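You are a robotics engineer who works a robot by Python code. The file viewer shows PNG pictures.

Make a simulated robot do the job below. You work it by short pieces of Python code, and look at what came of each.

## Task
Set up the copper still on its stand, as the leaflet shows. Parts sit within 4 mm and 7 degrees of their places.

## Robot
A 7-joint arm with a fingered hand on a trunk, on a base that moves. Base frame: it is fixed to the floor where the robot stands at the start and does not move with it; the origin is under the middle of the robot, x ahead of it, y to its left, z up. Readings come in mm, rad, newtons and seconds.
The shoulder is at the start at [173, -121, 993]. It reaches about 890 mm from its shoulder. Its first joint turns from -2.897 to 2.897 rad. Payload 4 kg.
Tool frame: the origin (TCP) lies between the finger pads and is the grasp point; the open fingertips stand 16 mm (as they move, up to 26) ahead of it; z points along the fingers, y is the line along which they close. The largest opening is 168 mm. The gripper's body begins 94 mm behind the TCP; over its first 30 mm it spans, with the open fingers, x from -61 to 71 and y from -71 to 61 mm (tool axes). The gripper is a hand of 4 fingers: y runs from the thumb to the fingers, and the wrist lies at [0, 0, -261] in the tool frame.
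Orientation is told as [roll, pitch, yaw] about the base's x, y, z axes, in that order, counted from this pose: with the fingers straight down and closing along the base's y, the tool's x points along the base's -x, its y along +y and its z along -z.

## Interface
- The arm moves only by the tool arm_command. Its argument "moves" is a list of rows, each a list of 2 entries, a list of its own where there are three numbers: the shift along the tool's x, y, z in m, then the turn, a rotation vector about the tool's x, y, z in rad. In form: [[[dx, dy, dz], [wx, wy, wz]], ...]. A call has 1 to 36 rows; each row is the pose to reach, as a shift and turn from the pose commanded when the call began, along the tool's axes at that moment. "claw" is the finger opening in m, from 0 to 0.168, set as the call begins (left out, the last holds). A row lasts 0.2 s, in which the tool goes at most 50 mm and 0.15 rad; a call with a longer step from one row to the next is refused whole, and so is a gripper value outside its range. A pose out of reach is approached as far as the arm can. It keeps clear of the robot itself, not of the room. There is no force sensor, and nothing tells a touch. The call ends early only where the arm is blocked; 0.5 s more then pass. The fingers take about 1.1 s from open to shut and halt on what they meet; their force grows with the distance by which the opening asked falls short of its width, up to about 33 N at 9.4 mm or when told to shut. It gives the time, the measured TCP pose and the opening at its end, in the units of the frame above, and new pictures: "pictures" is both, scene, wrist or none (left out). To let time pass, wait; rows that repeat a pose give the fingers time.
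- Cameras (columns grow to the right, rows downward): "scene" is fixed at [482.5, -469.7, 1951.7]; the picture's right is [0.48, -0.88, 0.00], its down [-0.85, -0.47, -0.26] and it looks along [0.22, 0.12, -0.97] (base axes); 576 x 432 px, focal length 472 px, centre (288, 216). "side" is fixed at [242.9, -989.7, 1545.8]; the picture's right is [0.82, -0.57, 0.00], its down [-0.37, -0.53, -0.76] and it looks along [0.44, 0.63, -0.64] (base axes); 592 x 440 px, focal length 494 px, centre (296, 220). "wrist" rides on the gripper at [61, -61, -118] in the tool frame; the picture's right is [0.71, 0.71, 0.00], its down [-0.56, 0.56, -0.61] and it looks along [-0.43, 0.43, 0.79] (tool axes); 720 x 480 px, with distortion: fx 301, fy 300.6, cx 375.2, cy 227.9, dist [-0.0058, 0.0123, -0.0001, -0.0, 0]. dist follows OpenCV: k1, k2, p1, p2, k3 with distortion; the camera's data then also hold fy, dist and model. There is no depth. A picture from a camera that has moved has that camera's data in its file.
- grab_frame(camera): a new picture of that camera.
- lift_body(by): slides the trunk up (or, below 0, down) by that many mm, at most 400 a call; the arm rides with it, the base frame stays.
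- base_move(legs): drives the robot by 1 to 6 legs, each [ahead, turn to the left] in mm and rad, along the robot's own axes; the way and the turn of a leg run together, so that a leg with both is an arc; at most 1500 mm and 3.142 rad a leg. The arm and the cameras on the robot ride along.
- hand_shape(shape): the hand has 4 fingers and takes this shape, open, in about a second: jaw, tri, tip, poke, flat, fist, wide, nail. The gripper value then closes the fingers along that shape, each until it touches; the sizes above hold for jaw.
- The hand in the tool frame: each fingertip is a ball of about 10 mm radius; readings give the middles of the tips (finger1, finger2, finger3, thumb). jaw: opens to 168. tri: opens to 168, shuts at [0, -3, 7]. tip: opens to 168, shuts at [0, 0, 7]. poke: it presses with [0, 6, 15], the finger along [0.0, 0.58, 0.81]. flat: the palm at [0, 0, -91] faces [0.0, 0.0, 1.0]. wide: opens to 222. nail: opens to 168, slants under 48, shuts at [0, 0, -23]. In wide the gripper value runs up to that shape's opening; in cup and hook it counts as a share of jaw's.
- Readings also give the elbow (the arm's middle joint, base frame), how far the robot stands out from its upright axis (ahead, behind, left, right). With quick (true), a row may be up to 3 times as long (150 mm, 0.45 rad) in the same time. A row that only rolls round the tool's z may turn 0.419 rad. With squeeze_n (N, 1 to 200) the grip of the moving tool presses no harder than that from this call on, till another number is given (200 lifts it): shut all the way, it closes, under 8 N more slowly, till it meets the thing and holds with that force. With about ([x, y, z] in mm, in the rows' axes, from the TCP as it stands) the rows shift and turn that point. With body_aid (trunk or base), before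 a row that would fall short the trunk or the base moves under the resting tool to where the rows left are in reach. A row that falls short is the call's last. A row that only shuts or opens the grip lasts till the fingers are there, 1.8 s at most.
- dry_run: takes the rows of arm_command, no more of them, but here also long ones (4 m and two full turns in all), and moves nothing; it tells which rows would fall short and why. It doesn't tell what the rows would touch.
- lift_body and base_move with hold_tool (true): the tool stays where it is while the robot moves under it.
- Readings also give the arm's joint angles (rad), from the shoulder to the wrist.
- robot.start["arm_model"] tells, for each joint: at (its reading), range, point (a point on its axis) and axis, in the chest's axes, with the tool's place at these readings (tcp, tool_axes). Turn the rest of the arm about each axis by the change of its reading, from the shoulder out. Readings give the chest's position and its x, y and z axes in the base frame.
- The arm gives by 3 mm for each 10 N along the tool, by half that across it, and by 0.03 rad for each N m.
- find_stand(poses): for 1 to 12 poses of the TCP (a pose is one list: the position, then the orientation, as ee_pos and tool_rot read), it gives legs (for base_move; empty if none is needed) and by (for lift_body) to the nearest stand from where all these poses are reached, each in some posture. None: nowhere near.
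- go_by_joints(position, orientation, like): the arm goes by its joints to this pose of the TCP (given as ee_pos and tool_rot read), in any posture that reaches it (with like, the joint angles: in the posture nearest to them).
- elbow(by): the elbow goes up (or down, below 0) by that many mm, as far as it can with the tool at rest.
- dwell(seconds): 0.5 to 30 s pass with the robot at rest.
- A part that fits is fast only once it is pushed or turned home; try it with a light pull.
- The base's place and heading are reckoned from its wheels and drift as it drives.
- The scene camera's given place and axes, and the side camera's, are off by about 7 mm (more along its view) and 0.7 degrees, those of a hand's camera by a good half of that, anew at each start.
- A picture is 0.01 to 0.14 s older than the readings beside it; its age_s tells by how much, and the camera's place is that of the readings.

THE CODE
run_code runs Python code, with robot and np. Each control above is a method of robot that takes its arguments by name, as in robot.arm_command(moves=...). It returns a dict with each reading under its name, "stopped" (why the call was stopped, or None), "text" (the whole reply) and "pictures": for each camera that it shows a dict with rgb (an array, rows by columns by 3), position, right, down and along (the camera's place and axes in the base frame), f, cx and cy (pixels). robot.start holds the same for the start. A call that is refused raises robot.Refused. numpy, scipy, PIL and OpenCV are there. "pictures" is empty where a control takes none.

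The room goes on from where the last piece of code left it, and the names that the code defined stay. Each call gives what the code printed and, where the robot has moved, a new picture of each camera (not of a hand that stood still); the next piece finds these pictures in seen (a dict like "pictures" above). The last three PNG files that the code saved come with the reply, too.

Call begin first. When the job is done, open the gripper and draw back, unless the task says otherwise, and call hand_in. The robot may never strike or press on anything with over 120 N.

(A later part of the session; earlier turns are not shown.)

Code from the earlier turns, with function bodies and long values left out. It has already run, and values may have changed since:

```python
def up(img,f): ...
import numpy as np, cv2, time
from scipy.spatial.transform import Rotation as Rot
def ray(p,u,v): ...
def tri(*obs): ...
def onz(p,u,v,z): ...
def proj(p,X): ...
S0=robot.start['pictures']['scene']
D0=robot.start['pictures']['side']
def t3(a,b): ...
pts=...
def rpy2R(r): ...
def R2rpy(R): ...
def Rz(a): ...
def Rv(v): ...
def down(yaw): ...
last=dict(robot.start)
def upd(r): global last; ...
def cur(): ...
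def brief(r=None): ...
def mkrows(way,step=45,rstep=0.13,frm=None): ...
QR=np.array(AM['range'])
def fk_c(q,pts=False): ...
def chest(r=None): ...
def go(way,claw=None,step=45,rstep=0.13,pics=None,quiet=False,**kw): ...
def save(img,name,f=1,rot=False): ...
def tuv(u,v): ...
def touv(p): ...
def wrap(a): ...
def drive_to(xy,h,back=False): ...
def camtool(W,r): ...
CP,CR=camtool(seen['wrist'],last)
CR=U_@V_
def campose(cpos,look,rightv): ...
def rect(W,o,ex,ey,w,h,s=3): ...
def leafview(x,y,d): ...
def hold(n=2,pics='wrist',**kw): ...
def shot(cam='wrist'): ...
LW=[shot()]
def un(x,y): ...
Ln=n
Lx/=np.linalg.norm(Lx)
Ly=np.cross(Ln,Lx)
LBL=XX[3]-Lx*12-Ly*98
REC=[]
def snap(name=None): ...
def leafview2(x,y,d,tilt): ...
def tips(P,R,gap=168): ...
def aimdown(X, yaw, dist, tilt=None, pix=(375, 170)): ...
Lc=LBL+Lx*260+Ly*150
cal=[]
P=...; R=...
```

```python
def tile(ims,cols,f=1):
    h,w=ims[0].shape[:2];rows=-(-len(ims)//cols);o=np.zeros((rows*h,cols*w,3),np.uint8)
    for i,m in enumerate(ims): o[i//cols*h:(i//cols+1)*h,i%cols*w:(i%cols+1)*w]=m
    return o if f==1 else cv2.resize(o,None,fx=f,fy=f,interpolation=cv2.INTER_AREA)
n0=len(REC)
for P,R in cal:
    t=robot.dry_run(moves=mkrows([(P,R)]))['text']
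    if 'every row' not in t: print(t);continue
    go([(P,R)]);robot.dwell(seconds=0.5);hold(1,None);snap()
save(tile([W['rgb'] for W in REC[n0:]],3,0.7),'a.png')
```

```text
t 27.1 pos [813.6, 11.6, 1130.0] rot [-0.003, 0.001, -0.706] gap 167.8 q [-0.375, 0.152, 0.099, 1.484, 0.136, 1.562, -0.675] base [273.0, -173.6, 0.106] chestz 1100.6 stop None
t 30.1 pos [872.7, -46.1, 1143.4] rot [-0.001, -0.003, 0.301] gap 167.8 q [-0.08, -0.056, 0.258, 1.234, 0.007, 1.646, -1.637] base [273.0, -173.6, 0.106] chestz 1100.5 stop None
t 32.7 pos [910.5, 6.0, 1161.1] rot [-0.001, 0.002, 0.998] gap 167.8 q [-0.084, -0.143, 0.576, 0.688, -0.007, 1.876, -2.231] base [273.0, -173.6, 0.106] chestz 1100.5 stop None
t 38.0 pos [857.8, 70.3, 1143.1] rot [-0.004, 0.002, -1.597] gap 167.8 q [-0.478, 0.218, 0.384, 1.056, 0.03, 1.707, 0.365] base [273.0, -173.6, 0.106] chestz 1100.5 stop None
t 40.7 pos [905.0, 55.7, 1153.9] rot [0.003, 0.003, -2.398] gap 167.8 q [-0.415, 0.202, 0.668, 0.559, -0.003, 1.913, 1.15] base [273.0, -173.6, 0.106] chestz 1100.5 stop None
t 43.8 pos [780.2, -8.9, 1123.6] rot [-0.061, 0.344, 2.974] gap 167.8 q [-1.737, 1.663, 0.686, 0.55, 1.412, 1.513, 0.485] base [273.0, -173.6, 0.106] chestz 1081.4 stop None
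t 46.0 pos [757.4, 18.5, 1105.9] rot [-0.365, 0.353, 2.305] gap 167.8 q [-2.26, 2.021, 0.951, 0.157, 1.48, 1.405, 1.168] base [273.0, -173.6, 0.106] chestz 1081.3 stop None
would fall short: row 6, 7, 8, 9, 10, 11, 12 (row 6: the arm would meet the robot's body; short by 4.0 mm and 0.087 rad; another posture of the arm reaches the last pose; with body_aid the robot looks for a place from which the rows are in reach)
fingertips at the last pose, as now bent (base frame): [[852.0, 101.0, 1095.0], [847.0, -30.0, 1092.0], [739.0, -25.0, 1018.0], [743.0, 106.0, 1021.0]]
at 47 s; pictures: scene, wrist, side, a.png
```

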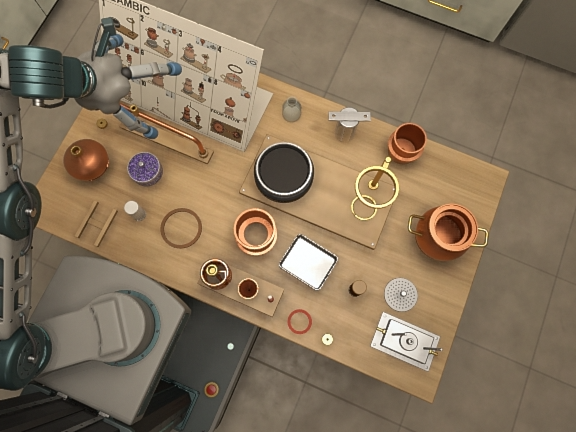

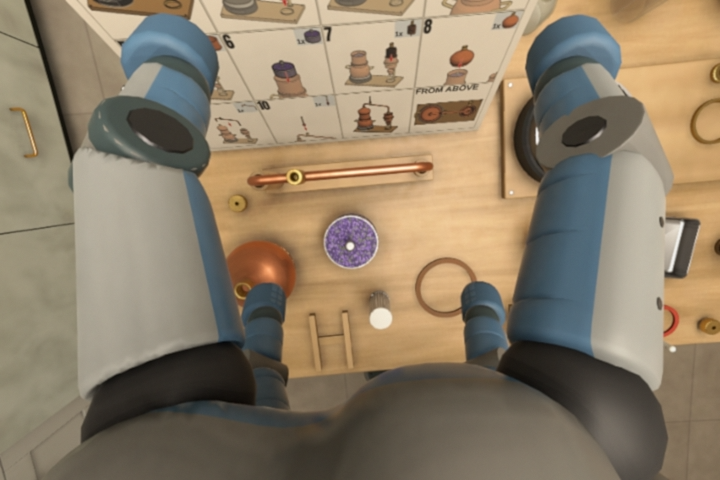

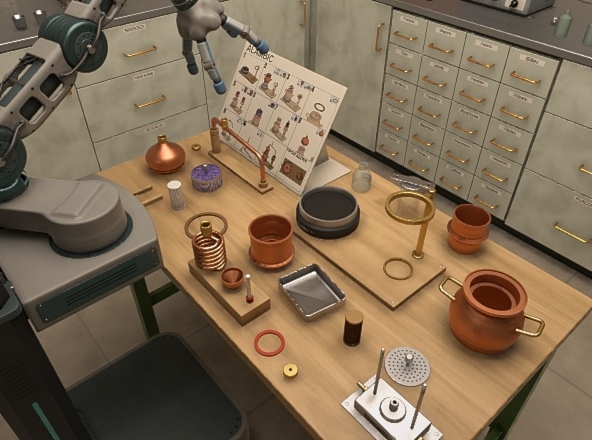

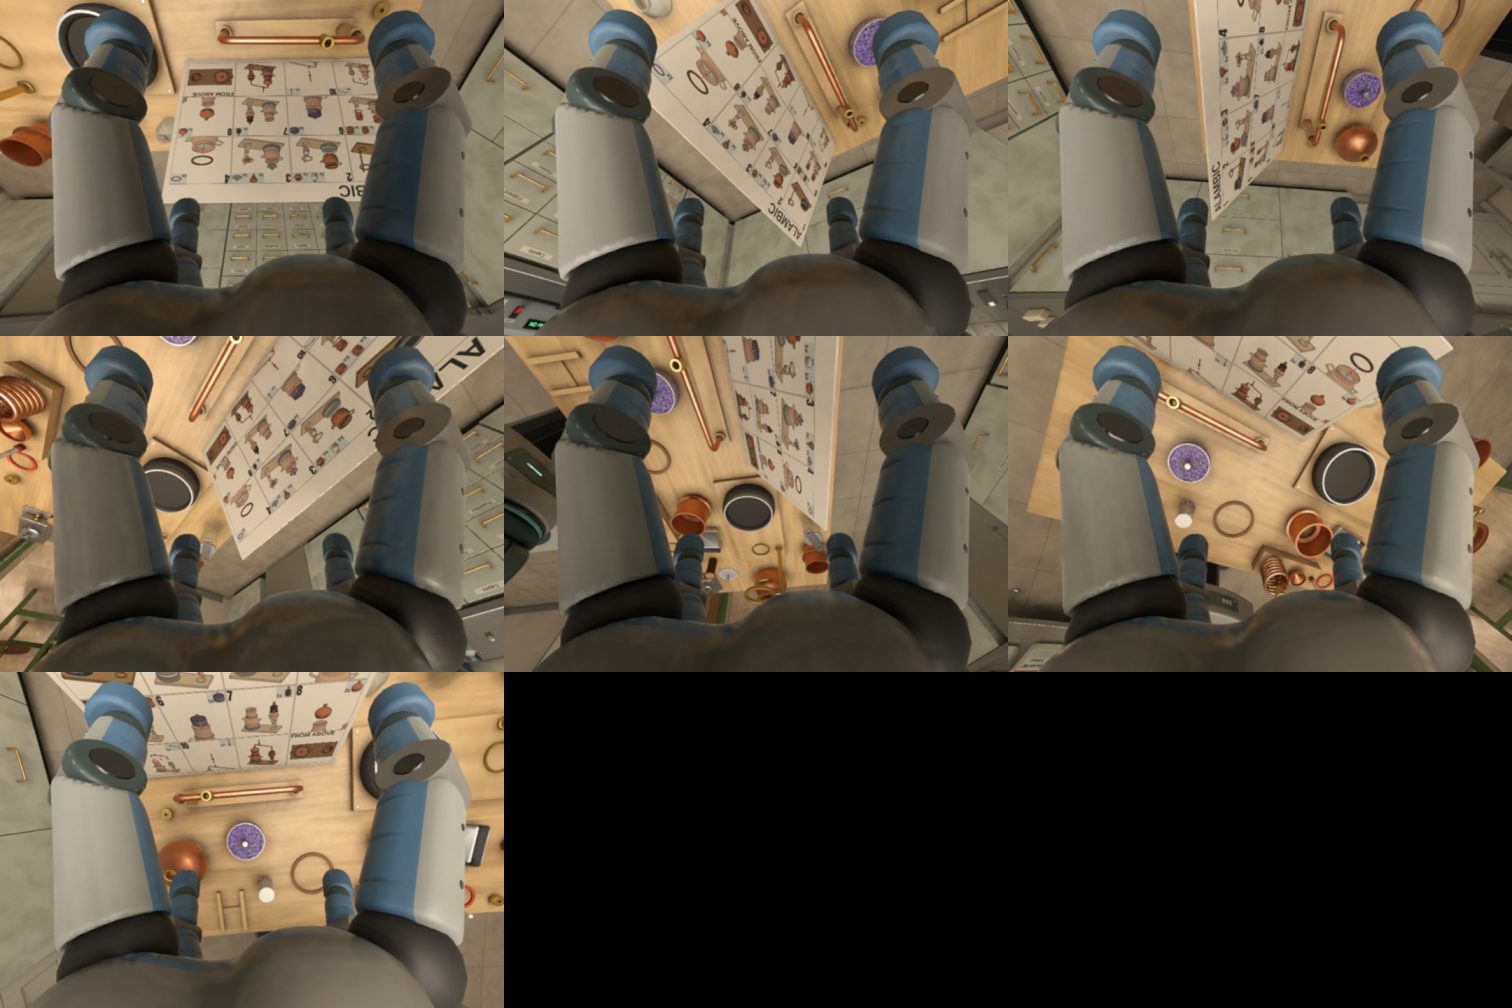

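```python
from scipy.optimize import least_squares
MASK=np.zeros((480,720),np.uint8)
cv2.fillPoly(MASK,[np.array([(224,2),(520,2),(520,70),(530,110),(530,180),(515,240),(505,285),(490,276),(456,280),(456,355),(380,365),(340,398),(296,402),(292,280),(262,276),(240,290),(228,240),(214,170),(216,110)])],1)
cv2.fillPoly(MASK,[np.array([(2,2),(130,2),(115,50),(110,90),(85,115),(64,160),(70,400),(2,440)])],1)
cv2.fillPoly(MASK,[np.array([(718,2),(620,2),(630,50),(632,90),(655,115),(680,180),(672,400),(718,440)])],1)
def rectm(W,o,ex,ey,w,h,s,mask=MASK):
    xs,ys=np.meshgrid(np.arange(int(w*s))/s,np.arange(int(h*s))/s)
    X=o+xs.reshape(-1,1)*ex+ys.reshape(-1,1)*ey
    uv=proj(W,X).astype(np.float32).reshape(xs.shape+(2,))
    fr=((X-W['position'])@W['along']>30).reshape(xs.shape)
    g=cv2.cvtColor(W['rgb'],cv2.COLOR_RGB2GRAY).astype(np.float32)
    m=cv2.remap(mask,uv[...,0],uv[...,1],cv2.INTER_NEAREST)*fr if mask is not None else fr*1
    return cv2.remap(g,uv[...,0],uv[...,1],cv2.INTER_CUBIC),m.astype(np.uint8)
LO=LBL+Ly*310-Lx*10; s_=2
RE=[rectm(W,LO,Lx,-Ly,440,320,s_) for W in REC]
def match(Ia,Ma,Ib,Mb,x,y,h=24,sr=20,thr=0.8):
    H,Wd=Ia.shape
    if x-h-sr<0 or y-h-sr<0 or x+h+sr>=Wd or y+h+sr>=H: return None
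    T=Ia[y-h:y+h+1,x-h:x+h+1]
    if Ma[y-h:y+h+1,x-h:x+h+1].min()==0: return None
    c=cv2.matchTemplate(Ib[y-h-sr:y+h+sr+1,x-h-sr:x+h+sr+1],T,cv2.TM_CCOEFF_NORMED)
    j,i=np.unravel_index(c.argmax(),c.shape)
    if c[j,i]<thr or i in(0,2*sr) or j in(0,2*sr): return None
    xx,yy=x+i-sr,y+j-sr
    if Mb[yy-h:yy+h+1,xx-h:xx+h+1].min()==0: return None
    p=c[j-1:j+2,i-1:i+2];g=np.array([p[1,2]-p[1,0],p[2,1]-p[0,1]])/2
    Hs=np.array([[p[1,2]-2*p[1,1]+p[1,0],(p[2,2]+p[0,0]-p[0,2]-p[2,0])/4],[(p[2,2]+p[0,0]-p[0,2]-p[2,0])/4,p[2,1]-2*p[1,1]+p[0,1]]])
    d=-np.linalg.solve(Hs,g)
    if np.abs(d).max()>1: return None
    return xx+d[0],yy+d[1]
tracks=[];used=[]
for ref in (0,1,4,3,2):
    Ia,Ma=RE[ref];Ia=cv2.GaussianBlur(Ia,(0,0),1.0)
    mm=cv2.erode(Ma,np.ones((51,51),np.uint8));mm[:50]=0;mm[560:]=0
    cs=cv2.goodFeaturesToTrack(Ia,60,0.03,30,mask=mm,blockSize=15)
    for c in cs[:,0].astype(int):
        if any(np.hypot(*(c-u))<28 for u in used): continue
        tr={ref:(c[0],c[1])}
        for k,(Ib,Mb) in enumerate(RE):
            if k==ref: continue
            m=match(Ia,Ma,Ib,Mb,c[0],c[1])
            if m: tr[k]=m
        if len(tr)>=4:
            used.append(c);tracks.append({k:proj(REC[k],LO+Lx*v[0]/s_-Ly*v[1]/s_)[0] for k,v in tr.items()})
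print(len(tracks),[sum(k in t for t in tracks) for k in range(len(REC))])
for W in REC:
    if 'r' in W:
        r=W['r'];cp,cr=camtool(W,r);pf,Rf=fk_c(np.array(r['joint angles']));c,Rc=chest(r)
        print(cp,Rot.from_matrix(CR.T@cr).as_rotvec()*1000,'fk-ee',Rc@pf+c-r['ee_pos'],Rot.from_matrix(Rc@Rf@rpy2R(r['tool_rot']).T).as_rotvec()*1000)
```

```text
105 [63, 48, 30, 28, 56, 95, 104, 13, 88, 74, 49, 47]
[  60.535  -60.816 -118.858] [-2.423 -1.693 -1.181] fk-ee [0.042 0.538 0.1  ] [ 0.071 -1.715 -2.501]
[  60.137  -61.658 -118.06 ] [-2.07   2.016 -1.592] fk-ee [-0.123 -0.477  0.936] [ 0.08 -1.76  0.06]
[  61.166  -61.246 -117.576] [-1.166 -1.312 -1.669] fk-ee [ 0.758  0.632 -0.487] [-1.314 -1.334 -1.107]
[  59.957  -61.625 -118.293] [-0.987  3.174 -1.212] fk-ee [ 0.331 -0.638  0.104] [ 1.741 -0.218 -0.687]
[  62.331  -60.602 -118.09 ] [-1.797  1.107 -0.582] fk-ee [ 0.125  0.666 -0.327] [ 1.127 -0.182 -1.675]
[  62.441  -61.874 -118.152] [-2.341  0.749 -0.488] fk-ee [-0.617 -0.397 -0.414] [ 1.107  0.61  -2.042]
[  60.744  -62.21  -117.108] [-1.693  2.32  -0.899] fk-ee [-1.121  0.494 -0.163] [ 0.476 -1.248  2.474]
[  60.696  -60.987 -119.002] [-1.134 -3.455 -0.898] fk-ee [0.053 0.813 0.455] [ 0.254  1.695 -0.819]
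[  60.621  -60.425 -118.681] [-1.245  0.919 -1.237] fk-ee [-0.646  0.768  0.437] [ 0.954 -0.734  0.885]
[  59.463  -61.184 -117.69 ] [-2.294  1.47  -2.207] fk-ee [ 0.114 -0.209 -0.68 ] [-0.528  0.438 -1.385]
at 47 s; pictures: none, as the robot has not moved
```

```python
ct=[camtool(W,W['r']) for W in REC if 'r' in W]
CPn=np.mean([c[0] for c in ct],0);CRn=Rot.from_matrix([c[1] for c in ct]).mean().as_matrix();print(CPn,CRn)
CPn=np.array([60.9,-61.1,-118.2])
def toolpose(r=None,W=None):
    r=r or last
    ps=[np.array(r['ee_pos'],float)];Rs=[rpy2R(r['tool_rot'])]
    pf,Rf=fk_c(np.array(r['joint angles']));c,Rc=chest(r)
    w=[1.0]
    if np.linalg.norm(Rc@pf+c-ps[0])<2.5: ps.append(Rc@pf+c);Rs.append(Rc@Rf);w.append(0.7)
    if W is not None:
        Rw=Rot.from_matrix(np.array([W['right'],W['down'],W['along']]).T@CRn.T).as_matrix();Rs.append(Rw);ps.append(W['position']-Rw@CPn);w.append(0.8)
    return np.average(ps,0,w),Rot.from_matrix(Rs).mean(w).as_matrix()
def toolW(W):
    if 'r' in W: return toolpose(W['r'],W)
    Rw=Rot.from_matrix(np.array([W['right'],W['down'],W['along']]).T@CRn.T).as_matrix();return W['position']-Rw@CPn,Rw
def mkcam(W,p,R,cp,cr):
    C=R@cr;o=dict(W);o.update(position=p+R@cp,right=C[:,0],down=C[:,1],along=C[:,2]);return o
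TP=[toolW(W) for W in REC];nv=len(REC)
obs=[[(j,t[k]) for j,t in enumerate(tracks) if k in t] for k in range(nv)]
oi=[np.array([a for a,b in o]) for o in obs];ou=[np.array([b for a,b in o]) for o in obs]
xy0=np.array([[u[0]/s_,u[1]/s_] for u in used])
def res(x):
    cp=CPn+x[:3];cr=CRn@Rv(x[3:6]/1000);pl=x[6:9];dv=x[9:9+6*nv].reshape(nv,6);xy=x[9+6*nv:].reshape(-1,2)
    X=LO+xy[:,:1]*Lx-xy[:,1:]*Ly+(pl[0]+pl[1]*(xy[:,:1]-220)/200+pl[2]*(xy[:,1:]-160)/200)*Ln
    out=[]
    for k in range(nv):
        p,R=TP[k];c=mkcam(REC[k],p+dv[k,:3],Rv(dv[k,3:]/1000)@R,cp,cr)
        out.append(((proj(c,X[oi[k]])-ou[k])/0.3).ravel())
    out+= [(dv[:,:3]/0.35).ravel(),(dv[:,3:]/0.9).ravel(),x[:3]/4,x[3:6]/7]
    return np.concatenate(out)
x0=np.concatenate([np.zeros(9+6*nv),xy0.ravel()])
so=least_squares(res,x0,loss='soft_l1');x=so.x
cov=np.linalg.inv(so.jac.T@so.jac)
print('he',x[:6],'sd',np.sqrt(np.diag(cov))[:6],'plane',x[6:9]);print(x[9:9+6*nv].reshape(nv,6));print('rms px',np.sqrt(np.mean(so.fun[:-6*nv-6]**2))*.3)
```

```text
[  60.809  -61.263 -118.151] [[ 0.707 -0.558 -0.435]
 [ 0.707  0.557  0.435]
 [-0.    -0.615  0.788]]
he [-0.46   0.366  1.431 -4.782  9.138  4.025] sd [0.244 0.24  0.628 0.552 0.841 0.949] plane [-2.484 -3.     0.594]
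[[ 0.352  0.014 -0.733  0.679  0.309 -0.409]
 [-0.022  0.107  0.159 -0.571 -0.31   0.471]
 [-0.202  0.165 -0.208  0.199  0.312 -0.664]
 [-0.307 -0.412  0.35  -0.34   0.029  0.037]
 [ 0.219 -0.066 -0.457 -0.23   0.11  -0.474]
 [ 0.419 -0.268  0.144  0.471 -0.629 -1.34 ]
 [ 0.048  0.61  -0.199  0.431 -0.038  0.704]
 [-0.577  0.108 -0.186  0.024  0.241  0.759]
 [-0.786 -0.17  -0.031 -0.311  0.425  0.595]
 [ 0.092  0.149  0.146  0.093 -0.171 -0.444]
 [ 0.028 -0.032  0.377  0.011 -0.212 -0.392]
 [ 0.21  -0.084  0.29  -0.391 -0.215  0.242]]
rms px 0.16876657951367174
at 47 s; pictures: none, as the robot has not moved
```

```python
CP=CPn+x[:3];CR=CRn@Rv(x[3:6]/1000)
LREF=dict(X=LO+x[9+6*nv:].reshape(-1,2)[:,:1]*Lx-x[9+6*nv:].reshape(-1,2)[:,1:]*Ly)
# world frame = odometry frame at this stand; WO maps odometry -> world
WO=[np.eye(3),np.zeros(3)]
def snap():
    W=shot(); W['r']={k:v for k,v in last.items() if k not in('pictures','text')}
    p,R=toolW(W);p=WO[0]@p+WO[1];R=WO[0]@R
    C=mkcam(W,p,R,CP,CR);C['tp']=p;C['tR']=R;C['id']=len(V);V.append(C);return C
V=[]
for W in REC:
    p,R=toolW(W);C=mkcam(W,p,R,CP,CR);C['tp']=p;C['tR']=R;C['id']=len(V);V.append(C)
def dry(way,**k):
    t=robot.dry_run(moves=mkrows(way,**k))['text'];print(t.split('\n')[0][:300]);return 'every row' in t
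way=[((770,0,1150),down(-3.7)),((720,-60,1150),down(-2.3)),((700,-100,1150),down(-0.7))]
if dry(way): go(way)
print(last['trunk travel left (down, up)'])
```

```text
would fall short: row 29 (row 29: joint 2, 5 at its end (1 is at the shoulder); short by 4.0 mm and 3.718 rad; another posture of the arm reaches the last pose; with body_aid the robot looks for a place from which the rows are in reach)
[-566.0, 24.0]
at 47 s; pictures: scene, wrist, side
```

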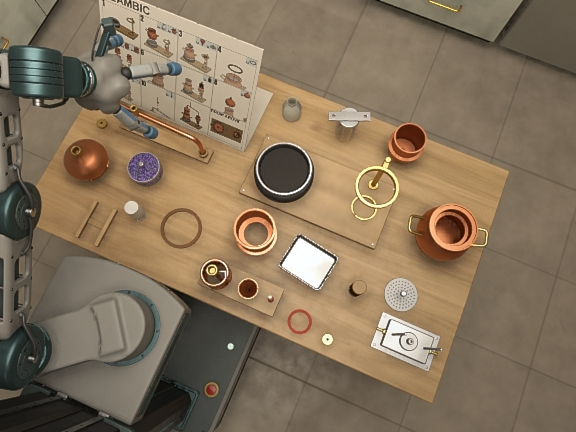

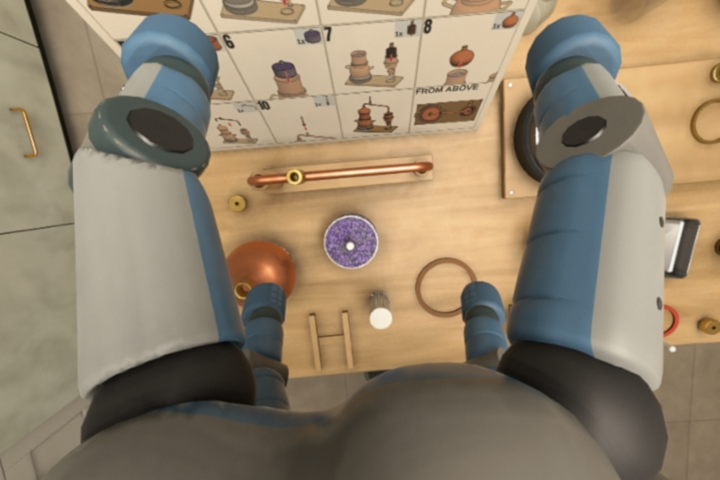

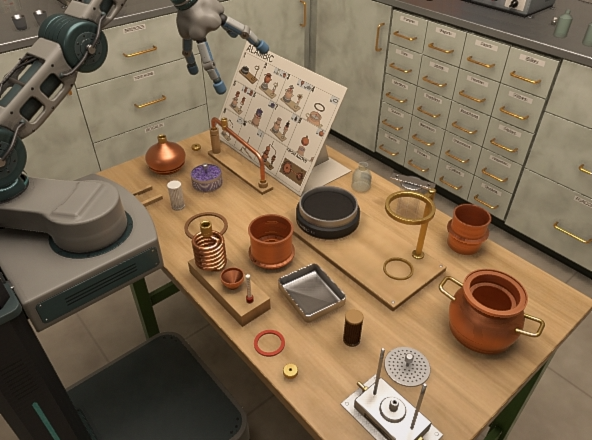

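```python
def ik(P,R,q0=None,ch=None,w0=None,fix=None):
    c,Rc=ch or chest(); Pc=Rc.T@(np.array(P)-c);Rr=Rc.T@R
    q0=np.array(last['joint angles'] if q0 is None else q0,float)
    w0=np.array([.3,.3,.01,.01,1,.01,.01]) if w0 is None else np.array(w0)
    def f(q):
        p,Rq=fk_c(q);return np.concatenate([p-Pc,Rot.from_matrix(Rq@Rr.T).as_rotvec()*300,w0*(q-q0)])
    s=least_squares(f,np.clip(q0,QR[:,0]+.021,QR[:,1]-.021),bounds=(QR[:,0]+.02,QR[:,1]-.02))
    return s.x,np.linalg.norm(s.fun[:6])
P=np.array([760,0,1150.]);R=down(-3.6)
q,e=ik(P,R,[-0.4,0.2,0,1.5,0,1.6,2.3]);print(q,e)
def gj(P,R,like):
    r=upd(robot.go_by_joints(position=list(map(float,P)),orientation=list(map(float,R2rpy(R))),like=list(map(float,like))));brief();return r
try: gj(P,R,q)
except robot.Refused as ex: print('refused',ex)
```

```text
[-0.398  0.201 -0.094  1.562  0.002  1.673  2.329] 5.9994860041201906e-05
t 50.4 pos [761.1, 0.3, 1150.1] rot [-0.004, -0.002, 2.682] gap 167.8 q [-0.412, 0.218, -0.093, 1.562, 0.04, 1.672, 2.29] base [273.0, -173.6, 0.106] chestz 1081.1 stop None
at 50 s; pictures: scene, wrist, side
```

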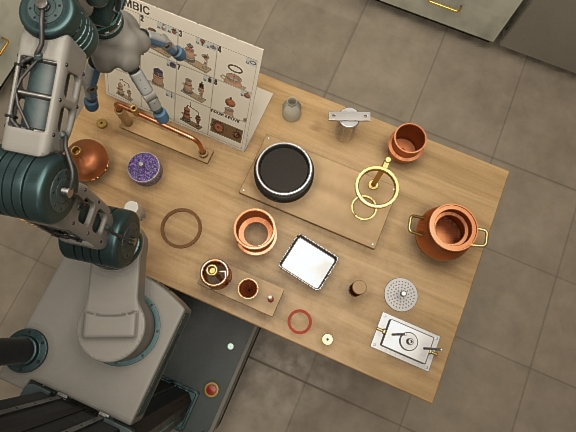

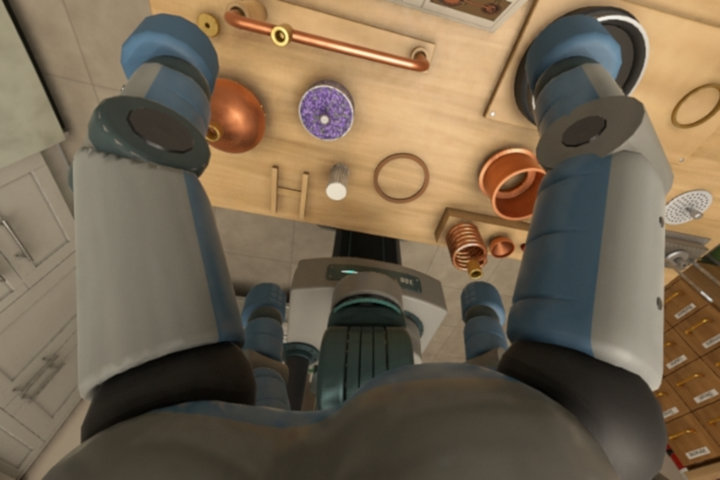

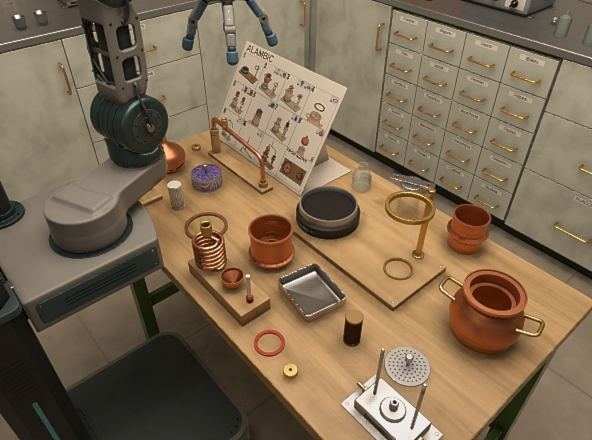

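```python
snap()
upd(robot.lift_body(by=22));
n0=len(V)
for P,yaw in [((760,-280,1090),-4.0),((720,-400,1060),-4.6),((700,-380,1050),-2.6),((800,-420,1070),-1.7),((820,-300,1090),-0.9),((760,-400,1060),-0.6)]:
    way=[(np.array(P,float),down(yaw))]
    if dry(way):
        go(way);hold(1,None);snap()
print(n0,len(V))
save(tile([W['rgb'] for W in V[n0:]],2),'a.png')
```

```text
every row is in reach
t 53.6 pos [758.2, -278.8, 1092.4] rot [0.005, 0.008, 2.282] gap 167.8 q [0.084, 0.431, -0.166, 1.915, 0.033, 1.388, 1.988] base [273.0, -173.6, 0.106] chestz 1102.9 stop None
every row is in reach
t 55.4 pos [721.3, -399.8, 1058.7] rot [0.0, -0.01, 1.679] gap 167.8 q [0.246, 0.63, -0.052, 1.918, -0.024, 1.283, 2.283] base [273.0, -173.6, 0.106] chestz 1102.9 stop None
every row is in reach
t 59.4 pos [700.3, -379.9, 1050.5] rot [0.004, -0.004, -2.595] gap 167.8 q [0.51, 0.192, -0.23, 2.121, 0.019, 1.248, 0.408] base [273.0, -173.6, 0.106] chestz 1103.1 stop None
every row is in reach
t 61.6 pos [800.9, -420.6, 1068.7] rot [0.0, 0.0, -1.696] gap 167.8 q [0.62, -0.023, 0.155, 1.635, 0.0, 1.351, -0.367] base [273.0, -173.6, 0.106] chestz 1103.1 stop None
every row is in reach
t 63.9 pos [820.6, -300.9, 1090.7] rot [-0.001, -0.003, -0.902] gap 167.8 q [0.531, -0.239, 0.056, 1.681, 0.016, 1.403, -0.869] base [273.0, -173.6, 0.106] chestz 1103.1 stop None
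every row is in reach
t 65.4 pos [759.0, -398.8, 1059.4] rot [0.008, 0.006, -0.601] gap 167.8 q [0.782, -0.253, 0.003, 1.852, -0.031, 1.292, -1.363] base [273.0, -173.6, 0.106] chestz 1103.1 stop None
13 19
at 66 s; pictures: scene, wrist, side, a.png
```

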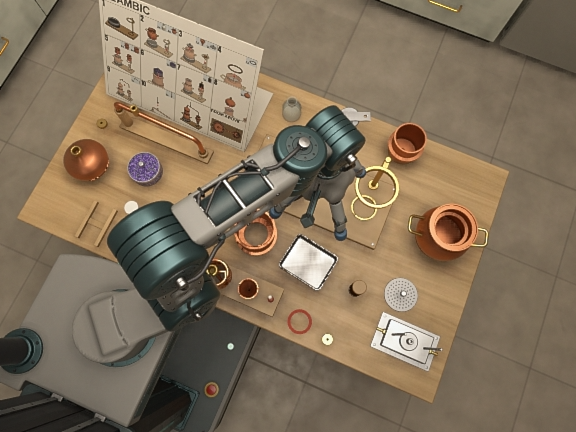

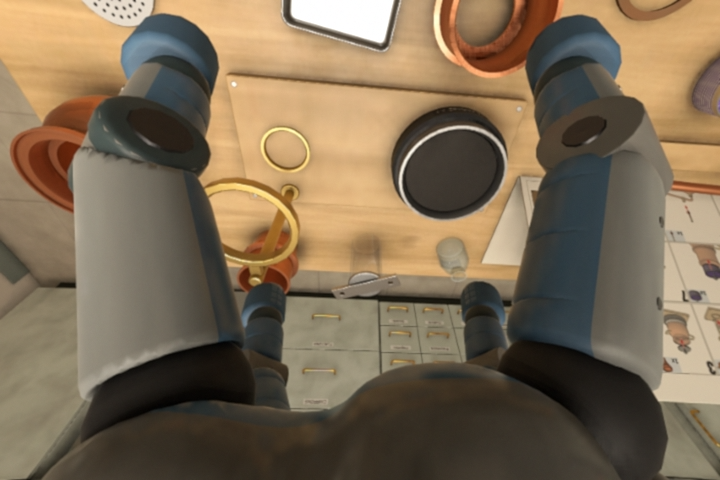

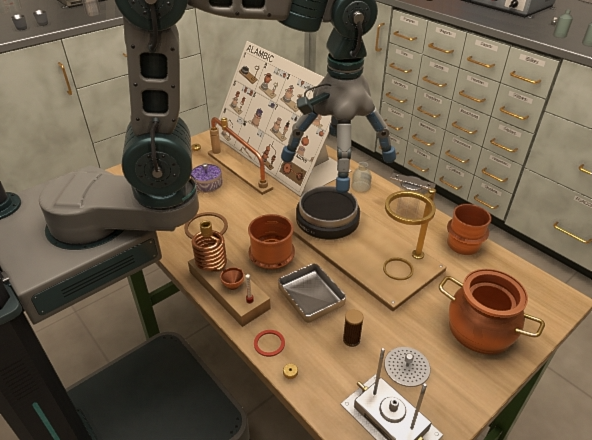

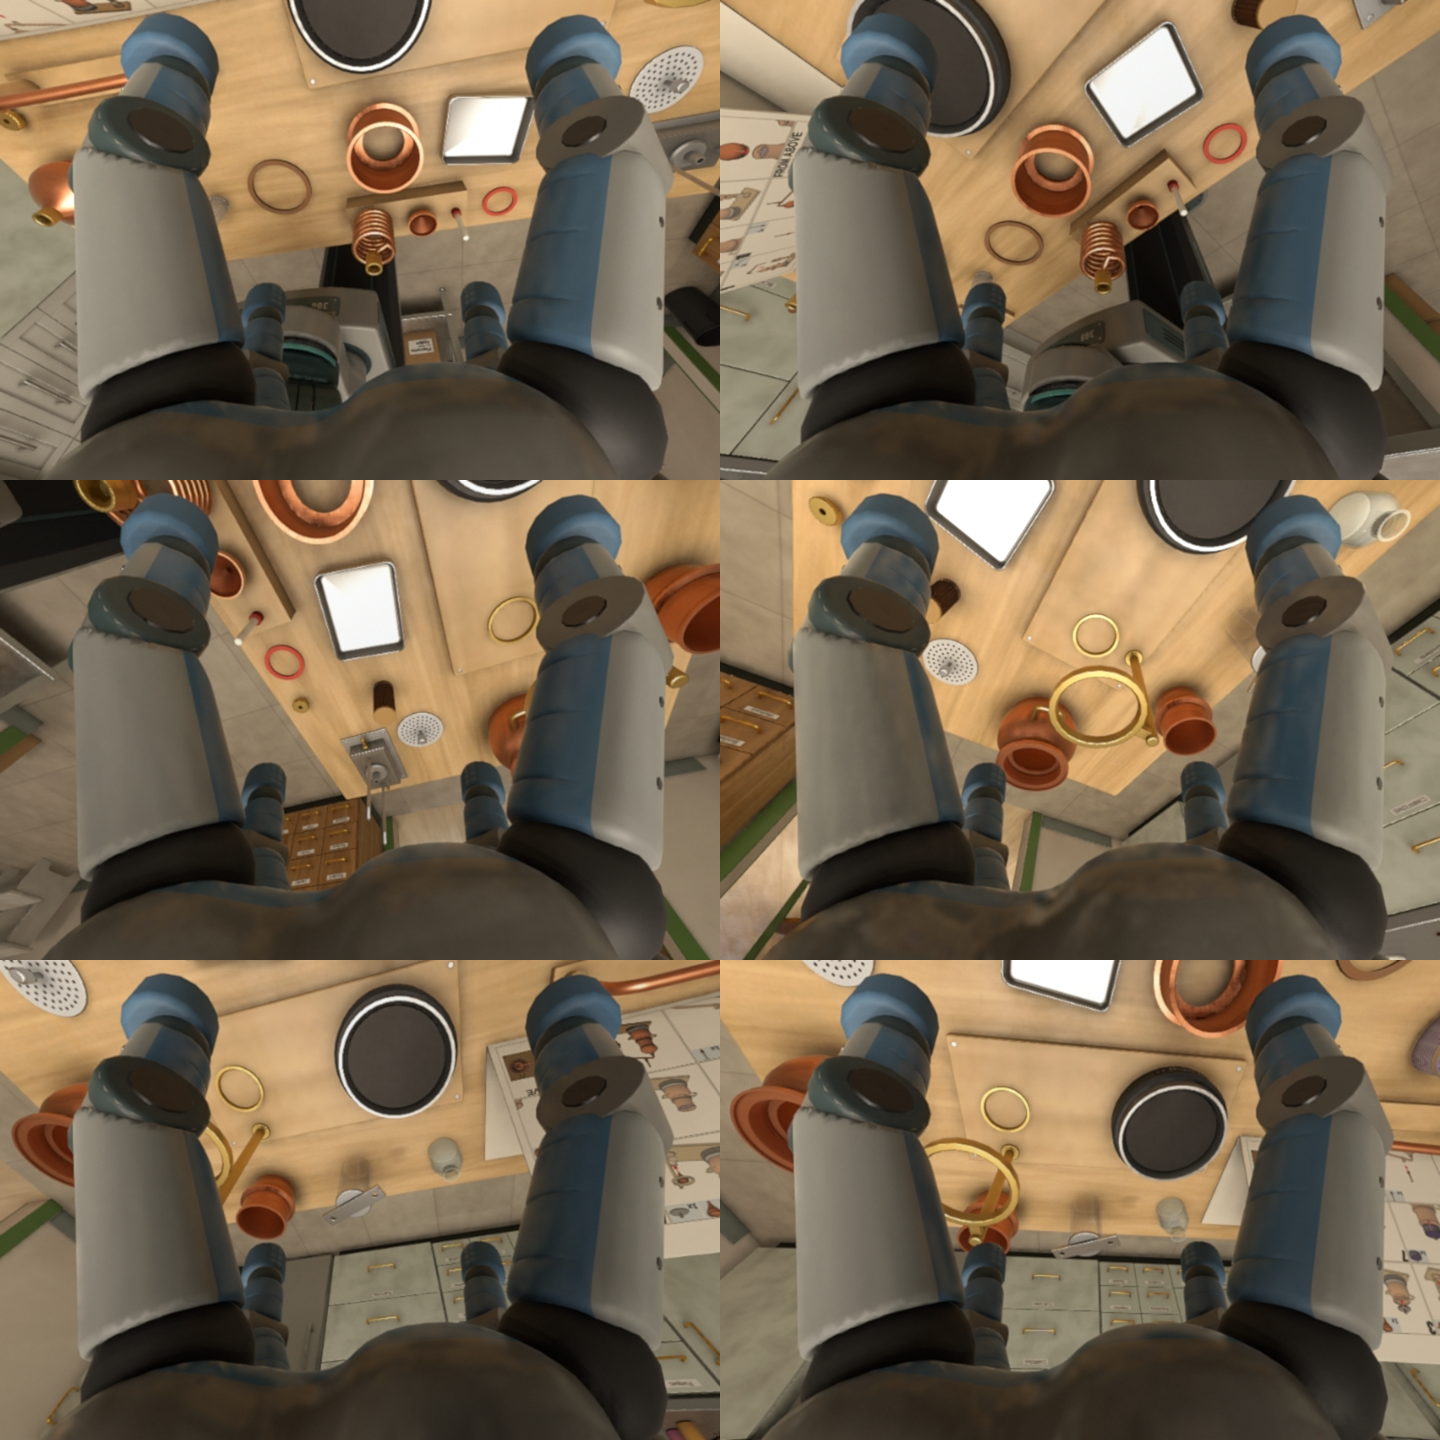

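```python
def blob(W,u,v,r=4,dark=False):
    g=cv2.cvtColor(W['rgb'],cv2.COLOR_RGB2HSV).astype(float)
    g=W['rgb'][...,2].astype(float) if not dark else 255-W['rgb'].astype(float).mean(2)
    for _ in range(3):
        x0,y0=int(round(u)),int(round(v));p=g[max(0,y0-r):y0+r+1,x0-r:x0+r+1];w=np.clip(p-(np.median(p)+p.max())/2,0,None)
        ys,xs=np.mgrid[max(0,y0-r):y0+r+1,x0-r:x0+r+1];u,v=(w*xs).sum()/w.sum(),(w*ys).sum()/w.sum()
    return u,v
LM={}
def T(name,*o,b=False):
    ob=[(V[i],*(blob(V[i],u,v) if b else (u,v))) for i,u,v in o];X,e=tri(*ob);LM[name]=X;print(name,X,e)
T('sNL',(13,312,81),(14,248,152),(17,451,5),(18,519,109),(12,492,114),(11,511,192),b=True)
T('sNR',(15,459,190),(16,309,157),(18,234,84),b=True)
T('sFL',(17,458,137),(5,150,160),b=True) if 0 else None
T('coil',(13,374,268),(14,383,288),(12,476,273))
T('thermo',(13,465,238),(14,463,212),(15,238,162),b=True)
T('funnel',(13,422,224),(14,422,217),(12,503,249))
T('column',(13,385,158),(14,331,182))
T('heater',(17,395,102),(18,452,172))
T('smallring',(16,376,155),(17,241,128),(18,285,149),(15,513,139))
T('ring',(16,378,227),(18,246,222))
T('post',(16,431,262),(18,256,281),(15,679,199))
T('pot',(16,311,281),(18,70,165))
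T('cooler',(16,468,250),(17,262,257))
T('gasket',(13,279,186),(14,294,241),(12,401,177),(11,447,287))
T('sieve',(15,421,262),(16,226,187),(13,680,88))
T('bottle',(17,449,212),(18,459,277),(16,672,47))
T('nut',(15,301,225),(16,102,32))
T('basket',(12,324,119),(11,350,246),b=True)
T('pipeT',(12,280,36),(11,294,177))
T('dome',(12,211,134),(11,241,292),(13,43,217))
T('nut2',(12,207,24),(11,237,203),(13,9,120))
T('redring',(13,499,201),(14,504,143),(15,284,182))
```

```text
sNL [ 757.048 -202.919  775.948] [0.4, 0.7, 0.6, 0.5, 0.3, 0.7]
sNR [ 793.051 -563.423  771.292] [0.6, 0.2, 0.6]
coil [ 533.18  -265.43   905.586] [0.2, 1.2, 1.1]
thermo [ 544.849 -404.644  866.365] [0.2, 0.7, 0.8]
funnel [ 542.411 -346.166  823.137] [0.7, 0.5, 0.3]
column [ 671.489 -291.539  840.543] [0.8, 0.8]
heater [ 843.091 -274.956  817.224] [2.7, 2.7]
smallring [ 870.261 -501.69   767.276] [0.5, 0.7, 0.6, 0.8]
ring [ 870.683 -502.636  939.498] [0.4, 0.4]
post [ 935.597 -492.622  957.335] [1.7, 0.7, 1.0]
pot [ 914.363 -752.847  817.027] [3.6, 3.6]
cooler [1040.506 -503.139  862.48 ] [0.7, 0.7]
gasket [ 595.341 -112.404  759.135] [1.9, 1.6, 1.5, 3.3]
sieve [ 716.49  -663.843  806.629] [3.9, 4.5, 2.8]
bottle [1003.726 -210.365  846.983] [2.3, 0.5, 1.9]
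nut [ 521.909 -581.06   754.413] [1.3, 1.3]
basket [675.4    48.423 811.076] [0.2, 0.2]
pipeT [775.594 107.373 894.729] [0.1, 0.1]
dome [622.588 191.962 856.104] [1.8, 2.5, 3.3]
nut2 [733.775 230.663 766.775] [0.8, 0.6, 0.4]
redring [ 533.06  -492.373  757.956] [0.6, 1.4, 0.9]
at 66 s; pictures: none, as the robot has not moved
```

```python
from scipy.ndimage import map_coordinates
def circ(c,r,n=72,R=None,a=None):
    a=np.linspace(0,2*np.pi,n,endpoint=False) if a is None else a
    P=np.stack([r*np.cos(a),r*np.sin(a),0*a],1)
    return np.array(c)+(P if R is None else P@R.T)
def feat(W,kind):
    im=W['rgb'].astype(np.float32)
    if kind=='gray': return im.mean(2)
    if kind=='rb': return im[...,0]-im[...,2]
    if kind=='rg': return (im[...,0]-im[...,1])/(im[...,0]+im[...,1]+10)*300
    if kind=='b': return im[...,2]
    if kind=='g': return im[...,1]
    if kind=='gb': return (im[...,1]-im[...,2])/(im[...,1]+im[...,2]+10)*300
def edgepts(W,c,r,mode,kind,w,mask,n=90,R=None,minstr=3,arc=None):
    a=np.linspace(0,2*np.pi,n,endpoint=False)
    if arc is not None:   # ('near'|'far', half-width)
        d=W['position']-c; d=d if R is None else R.T@d; a0=np.arctan2(d[1],d[0])+(np.pi if arc[0]=='far' else 0); a=a[np.abs(wrap(a-a0))<arc[1]]
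    u=proj(W,circ(c,r,R=R,a=a));t=proj(W,circ(c,r,R=R,a=a+.01))-u;o=proj(W,circ(c,r+.3,R=R,a=a))-u
    nn=np.stack([t[:,1],-t[:,0]],1);nn/=np.linalg.norm(nn,axis=1)[:,None];nn*=np.sign((nn*o).sum(1))[:,None]
    s=np.arange(-w-1,w+1.01,.25);Q=u[:,None]+s[None,:,None]*nn[:,None]
    H,Wd=W['rgb'].shape[:2]
    ok=(Q[...,0].min(1)>1)&(Q[...,0].max(1)<Wd-2)&(Q[...,1].min(1)>1)&(Q[...,1].max(1)<H-2)
    if mask is not None and Wd==720: ok&=map_coordinates(mask,[Q[...,1],Q[...,0]],order=0).min(1)>0
    if mode=='any':
        g=sum(np.gradient(map_coordinates(W['rgb'][...,k].astype(float),[Q[...,1],Q[...,0]],order=3),.25,axis=1)**2 for k in range(3))**.5
    else:
        f=map_coordinates(feat(W,kind),[Q[...,1],Q[...,0]],order=3)
        g={'up':np.gradient(f,.25,axis=1),'dn':-np.gradient(f,.25,axis=1),'ridge':f-f.mean(1,keepdims=True),'valley':f.mean(1,keepdims=True)-f}[mode]
    g=g[:,4:-4];s=s[4:-4];i=g.argmax(1);ok&=(i>0)&(i<len(s)-1)&(g.max(1)>minstr)
    i=np.clip(i,1,len(s)-2);k=np.arange(len(i));den=g[k,i-1]-2*g[k,i]+g[k,i+1];d=np.clip(.5*(g[k,i-1]-g[k,i+1])/np.where(den==0,-1,den),-.5,.5)
    return a[ok],(u+(s[i]+d*.25)[:,None]*nn)[ok],nn[ok]
def fitc(views,c,r,mode='any',kind='gray',ws=(5,3,2,1.5),fz=False,fr=False,mask='d',tilt=False,R=None,show=None,name='',**kw):
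    mask=MASK if isinstance(mask,str) else mask
    views=[V[i] if isinstance(i,(int,np.integer)) else i for i in views]
    x=np.array([*c,r,0,0],float);x0=x.copy();Rb=np.eye(3) if R is None else R
    RR=lambda x: Rv([x[4]/100,x[5]/100,0])@Rb
    for w in ws:
        E=[edgepts(W,x[:3],x[3],mode,kind,w,mask,R=RR(x),**kw) for W in views]
        def f(x):
            o=[((proj(W,circ(x[:3],x[3],R=RR(x),a=a))-u)*nn).sum(1) for W,(a,u,nn) in zip(views,E) if len(a)]
            return np.concatenate(o+[(x-x0)*[.001,.001,100 if fz else .001,100 if fr else .001,.001 if tilt else 100,.001 if tilt else 100]])
        s=least_squares(f,x,loss='cauchy',f_scale=max(.3,w/5));x=s.x
    print(name,'c',x[:3].round(2),'r %.2f'%x[3],('tilt deg %s'%(x[4:]*.573).round(1)) if tilt else '','n',[len(e[0]) for e in E],'med px %.2f'%np.median(np.abs(s.fun)))
    if show is not None:
        for W,e in zip(views,E): show.append(over(W,[circ(x[:3],x[3],R=RR(x))],pts=e[1]))
    return x[:3],x[3]
def over(W,curves,size=360,pad=12,pts=None,box=None,closed=True,gain=1):
    us=[proj(W,c) for c in curves]
    if box is None:
        al=np.vstack(us);lo,hi=al.min(0)-pad,al.max(0)+pad;m=(lo+hi)/2;h=(hi-lo).max()/2
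    else: m,h=np.array(box[:2],float),box[2]
    k=size/(2*h);M=np.array([[k,0,-(m[0]-h)*k],[0,k,-(m[1]-h)*k]])
    im=cv2.warpAffine(W['rgb'],M,(size,size),flags=cv2.INTER_CUBIC)
    if gain!=1: im=np.clip(im*float(gain),0,255).astype(np.uint8)
    cols=[(0,255,0),(0,255,255),(255,0,255),(255,255,0),(80,120,255),(255,255,255)]
    for j,u in enumerate(us):
        q=u*k+M[:,2]
        for p in q: cv2.circle(im,(int(round(np.clip(p[0],-1e4,1e4)*16)),int(round(np.clip(p[1],-1e4,1e4)*16))),14,cols[j%6],-1,cv2.LINE_AA,4)
    if pts is not None:
        for p in pts*k+M[:,2]: cv2.circle(im,(int(p[0]*16),int(p[1]*16)),10,(255,0,0),-1,cv2.LINE_AA,4)
    cv2.putText(im,str(W.get('id','')),(3,14),0,.5,(255,255,255),1)
    return im
sh=[]
fitc([17,18,13,16],[843,-275,820],68,'ridge','gray',show=sh,name='heater',ws=(8,5,3,2))
fitc([15,16,17,18],LM['smallring'],31,'ridge','gb',show=sh,name='smallring')
fitc([16,18],LM['ring'],44,'ridge','gb',show=sh,name='ring')
fitc([13,14],LM['column'],46,'ridge','gray',show=sh,name='col')
fitc([13,14,12,11],LM['gasket'],42,'valley','gray',show=sh,name='gasket')
save(tile(sh,4),'a.png')
```

```text
heater c [ 844.79 -274.84  828.03] r 68.40  n [90, 80, 41, 27] med px 0.25
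smallring c [ 865.91 -498.02  775.16] r 31.05  n [59, 72, 76, 69] med px 0.30
ring c [ 867.21 -498.78  946.14] r 46.02  n [55, 46] med px 0.38
col c [ 670.53 -290.75  845.83] r 47.61  n [90, 58] med px 0.15
gasket c [ 594.66 -110.83  757.74] r 48.91  n [72, 84, 90, 69] med px 0.32
at 66 s; pictures: a.png
```

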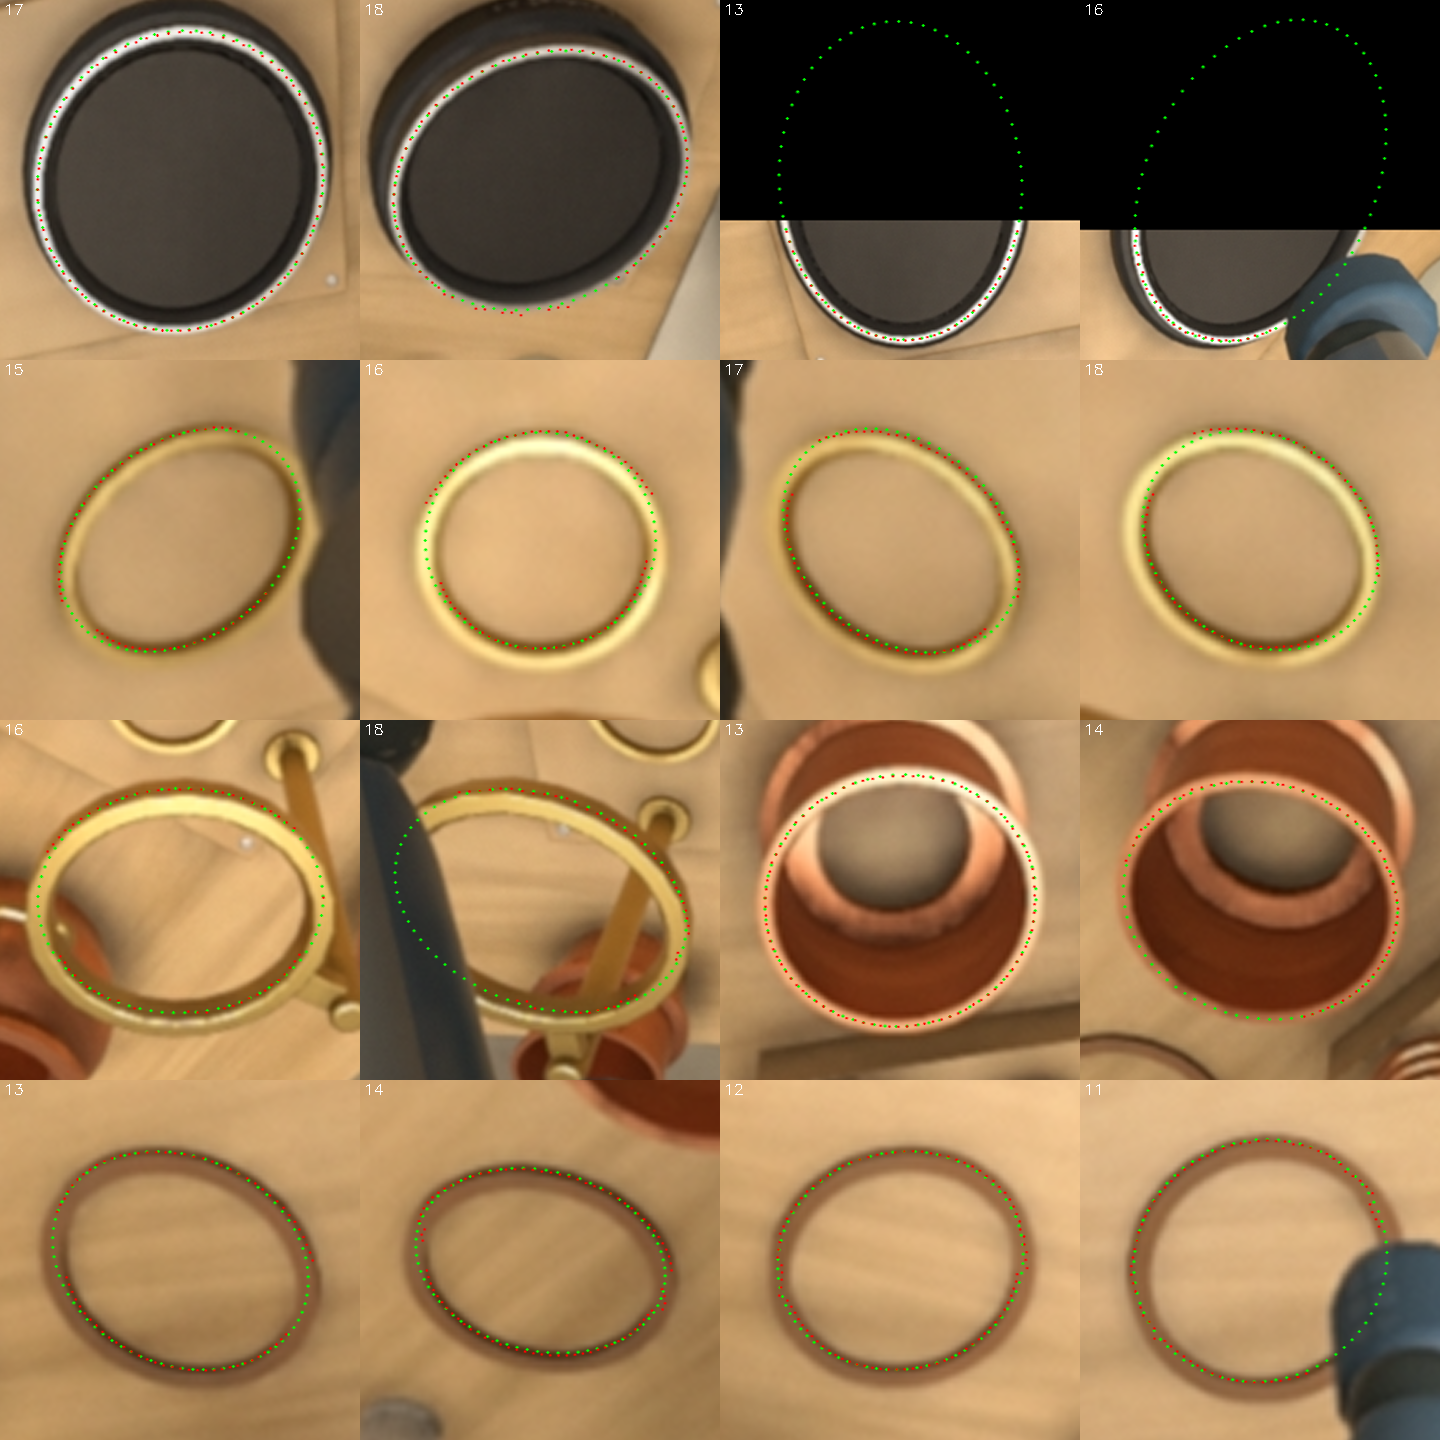

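```python
LM['heater']=np.array([844.8,-274.8,828]);LM['column']=np.array([670.5,-290.8,845.8])
c,_=fitc([15,16,17,18],[869,-500,777],31,'ridge','gray',name='smallring',ws=(3,2,2));LM['smallring']=c
c,_=fitc([16,18],[868,-500,950],46,'ridge','gray',name='ring',ws=(3,2,2));LM['ring']=c
c,_=fitc([13,14,12,11],[594,-111,761],52,'up','gray',name='gasket',ws=(3,2,2));LM['gasket']=c
sc={'sNL':(731,570),'sNR':(1118,732),'coil':(635,810),'thermo':(810,892),'funnel':(744,865),'column':(764,685),'heater':(852,505),'smallring':(1091,623),'ring':(1131,561),'gasket':(544,684),'nut':(982,1018),'basket':(423,491),'pipeT':(401,323),'dome':(227,451),'nut2':(305,370),'redring':(899,964)}
sd={'sNR':(1179,906),'coil':(618,670),'thermo':(744,828),'funnel':(697,828),'column':(812,683),'heater':(985,612),'smallring':(1194,804),'ring':(1230,620),'gasket':(618,680),'basket':(616,496),'pipeT':(673,358),'dome':(485,410),'nut2':(589,440),'redring':(808,1028)}
def adj(C,x):
    o=dict(C);M=Rv(x[3:6]/1000)@Rot.from_matrix(np.array([C['right'],C['down'],C['along']]).T).as_matrix();o.update(position=C['position']+x[:3],right=M[:,0],down=M[:,1],along=M[:,2]);return o
FIX={}
for nm,C,d in(('scene',S0,sc),('side',D0,sd)):
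    X=np.array([LM[k] for k in d]);u=(np.array(list(d.values()))+.5)/3-.5
    s=least_squares(lambda x:np.concatenate([(proj(adj(C,x),X)-u).ravel()/.5,x[:3]/20,x[3:]/25]),np.zeros(6),loss='soft_l1')
    FIX[nm]={k:v for k,v in adj(C,s.x).items() if k!='rgb'};print(nm,s.x,dict(zip(d,(proj(FIX[nm],X)-u).round(1).tolist())))
def fx(nm,pic=None):
    o=dict(FIX[nm]);o['rgb']=(pic or shot(nm))['rgb'];o['id']=nm;return o
S0c=fx('scene',S0);D0c=fx('side',D0)
def t3(a,b): return tri((S0c,(a[0]+.5)/3-.5,(a[1]+.5)/3-.5),(D0c,(b[0]+.5)/3-.5,(b[1]+.5)/3-.5))
for k,(a,b) in pts.items(): print(k,*t3(a,b))
for nm,(u,v) in {'NL':(53,655),'NR':(1297,1207),'FR':(1526,516)}.items(): print(nm,onz(S0c,u/3,v/3,757))
```

```text
smallring c [ 867.5  -499.72  779.17] r 31.50  n [46, 90, 76, 90] med px 0.12
ring c [ 867.77 -499.8   950.56] r 45.57  n [85, 55] med px 0.27
gasket c [ 593.5  -111.61  762.49] r 53.79  n [90, 83, 90, 68] med px 0.26
scene [  6.796   1.927   6.3   -19.76    8.006   2.851] {'sNL': [-0.2, -0.4], 'sNR': [-0.2, 0.5], 'coil': [0.6, -0.5], 'thermo': [-0.4, -0.4], 'funnel': [0.2, -1.2], 'column': [-0.2, -0.1], 'heater': [-0.0, -0.4], 'smallring': [0.3, -0.3], 'ring': [0.0, 0.5], 'gasket': [-0.0, -0.6], 'nut': [1.1, 4.4], 'basket': [0.3, 2.5], 'pipeT': [0.1, 1.8], 'dome': [-0.3, 0.3], 'nut2': [-0.2, -0.4], 'redring': [-0.6, 0.4]}
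side [ 1.81  -7.784 16.787 -2.317 -0.159  0.592] {'sNR': [0.0, 1.3], 'coil': [0.4, 0.4], 'thermo': [-0.6, -0.4], 'funnel': [0.8, -2.5], 'column': [0.1, -0.4], 'heater': [0.1, -1.9], 'smallring': [0.2, -0.3], 'ring': [-0.0, 0.3], 'gasket': [0.6, -1.3], 'basket': [-0.8, 3.0], 'pipeT': [-0.3, 1.8], 'dome': [0.0, 0.1], 'nut2': [-0.1, -0.4], 'redring': [-0.7, 1.0]}
tableNL [415.357 262.583 767.947] [7.5, 7.5]
tableFR [1157.438 -798.622  751.09 ] [0.1, 0.1]
leafTR [1005.741 -129.964 1021.25 ] [1.1, 1.1]
leafBR [ 855.63  -147.823  763.385] [1.0, 1.0]
leafBL [818.935 264.325 766.491] [7.2, 7.2]
boardNR [ 787.038 -572.04   772.205] [0.4, 0.4]
screwNR [ 793.292 -562.809  774.683] [0.2, 0.2]
screwFR [ 953.3   -546.177  773.047] [1.1, 1.1]
heater [ 845.609 -274.176  821.576] [0.3, 0.3]
ring [ 868.814 -499.109  950.401] [0.2, 0.2]
smallring [ 866.9   -499.528  778.265] [0.3, 0.3]
pot [ 899.074 -705.966  868.718] [1.0, 1.0]
sieveknob [ 715.819 -683.747  791.671] [0.2, 0.2]
redring [ 534.464 -493.017  760.906] [0.1, 0.1]
nut [ 529.476 -572.222  773.189] [0.1, 0.1]
gasket [ 592.205 -111.125  758.479] [0.4, 0.4]
column [ 670.279 -291.122  845.14 ] [0.3, 0.3]
coil [ 531.982 -265.367  907.172] [0.4, 0.4]
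funnel [ 539.835 -346.594  817.79 ] [0.1, 0.1]
thermo [ 544.909 -406.059  866.353] [0.4, 0.4]
dome [623.107 191.894 856.402] [0.5, 0.5]
basket [679.389  49.5   818.534] [0.1, 0.1]
bottle [1015.179 -203.995  832.703] [0.4, 0.4]
cooler [1066.978 -517.958  844.947] [0.5, 0.5]
pipeT [777.859 108.076 899.304] [0.5, 0.5]
pipeEnd [790.588 -61.541 781.412] [0.4, 0.4]
NL [407.247 271.231 757.   ]
NR [ 522.877 -863.364  757.   ]
FR [1153.832 -798.252  757.   ]
at 66 s; pictures: none, as the robot has not moved
```

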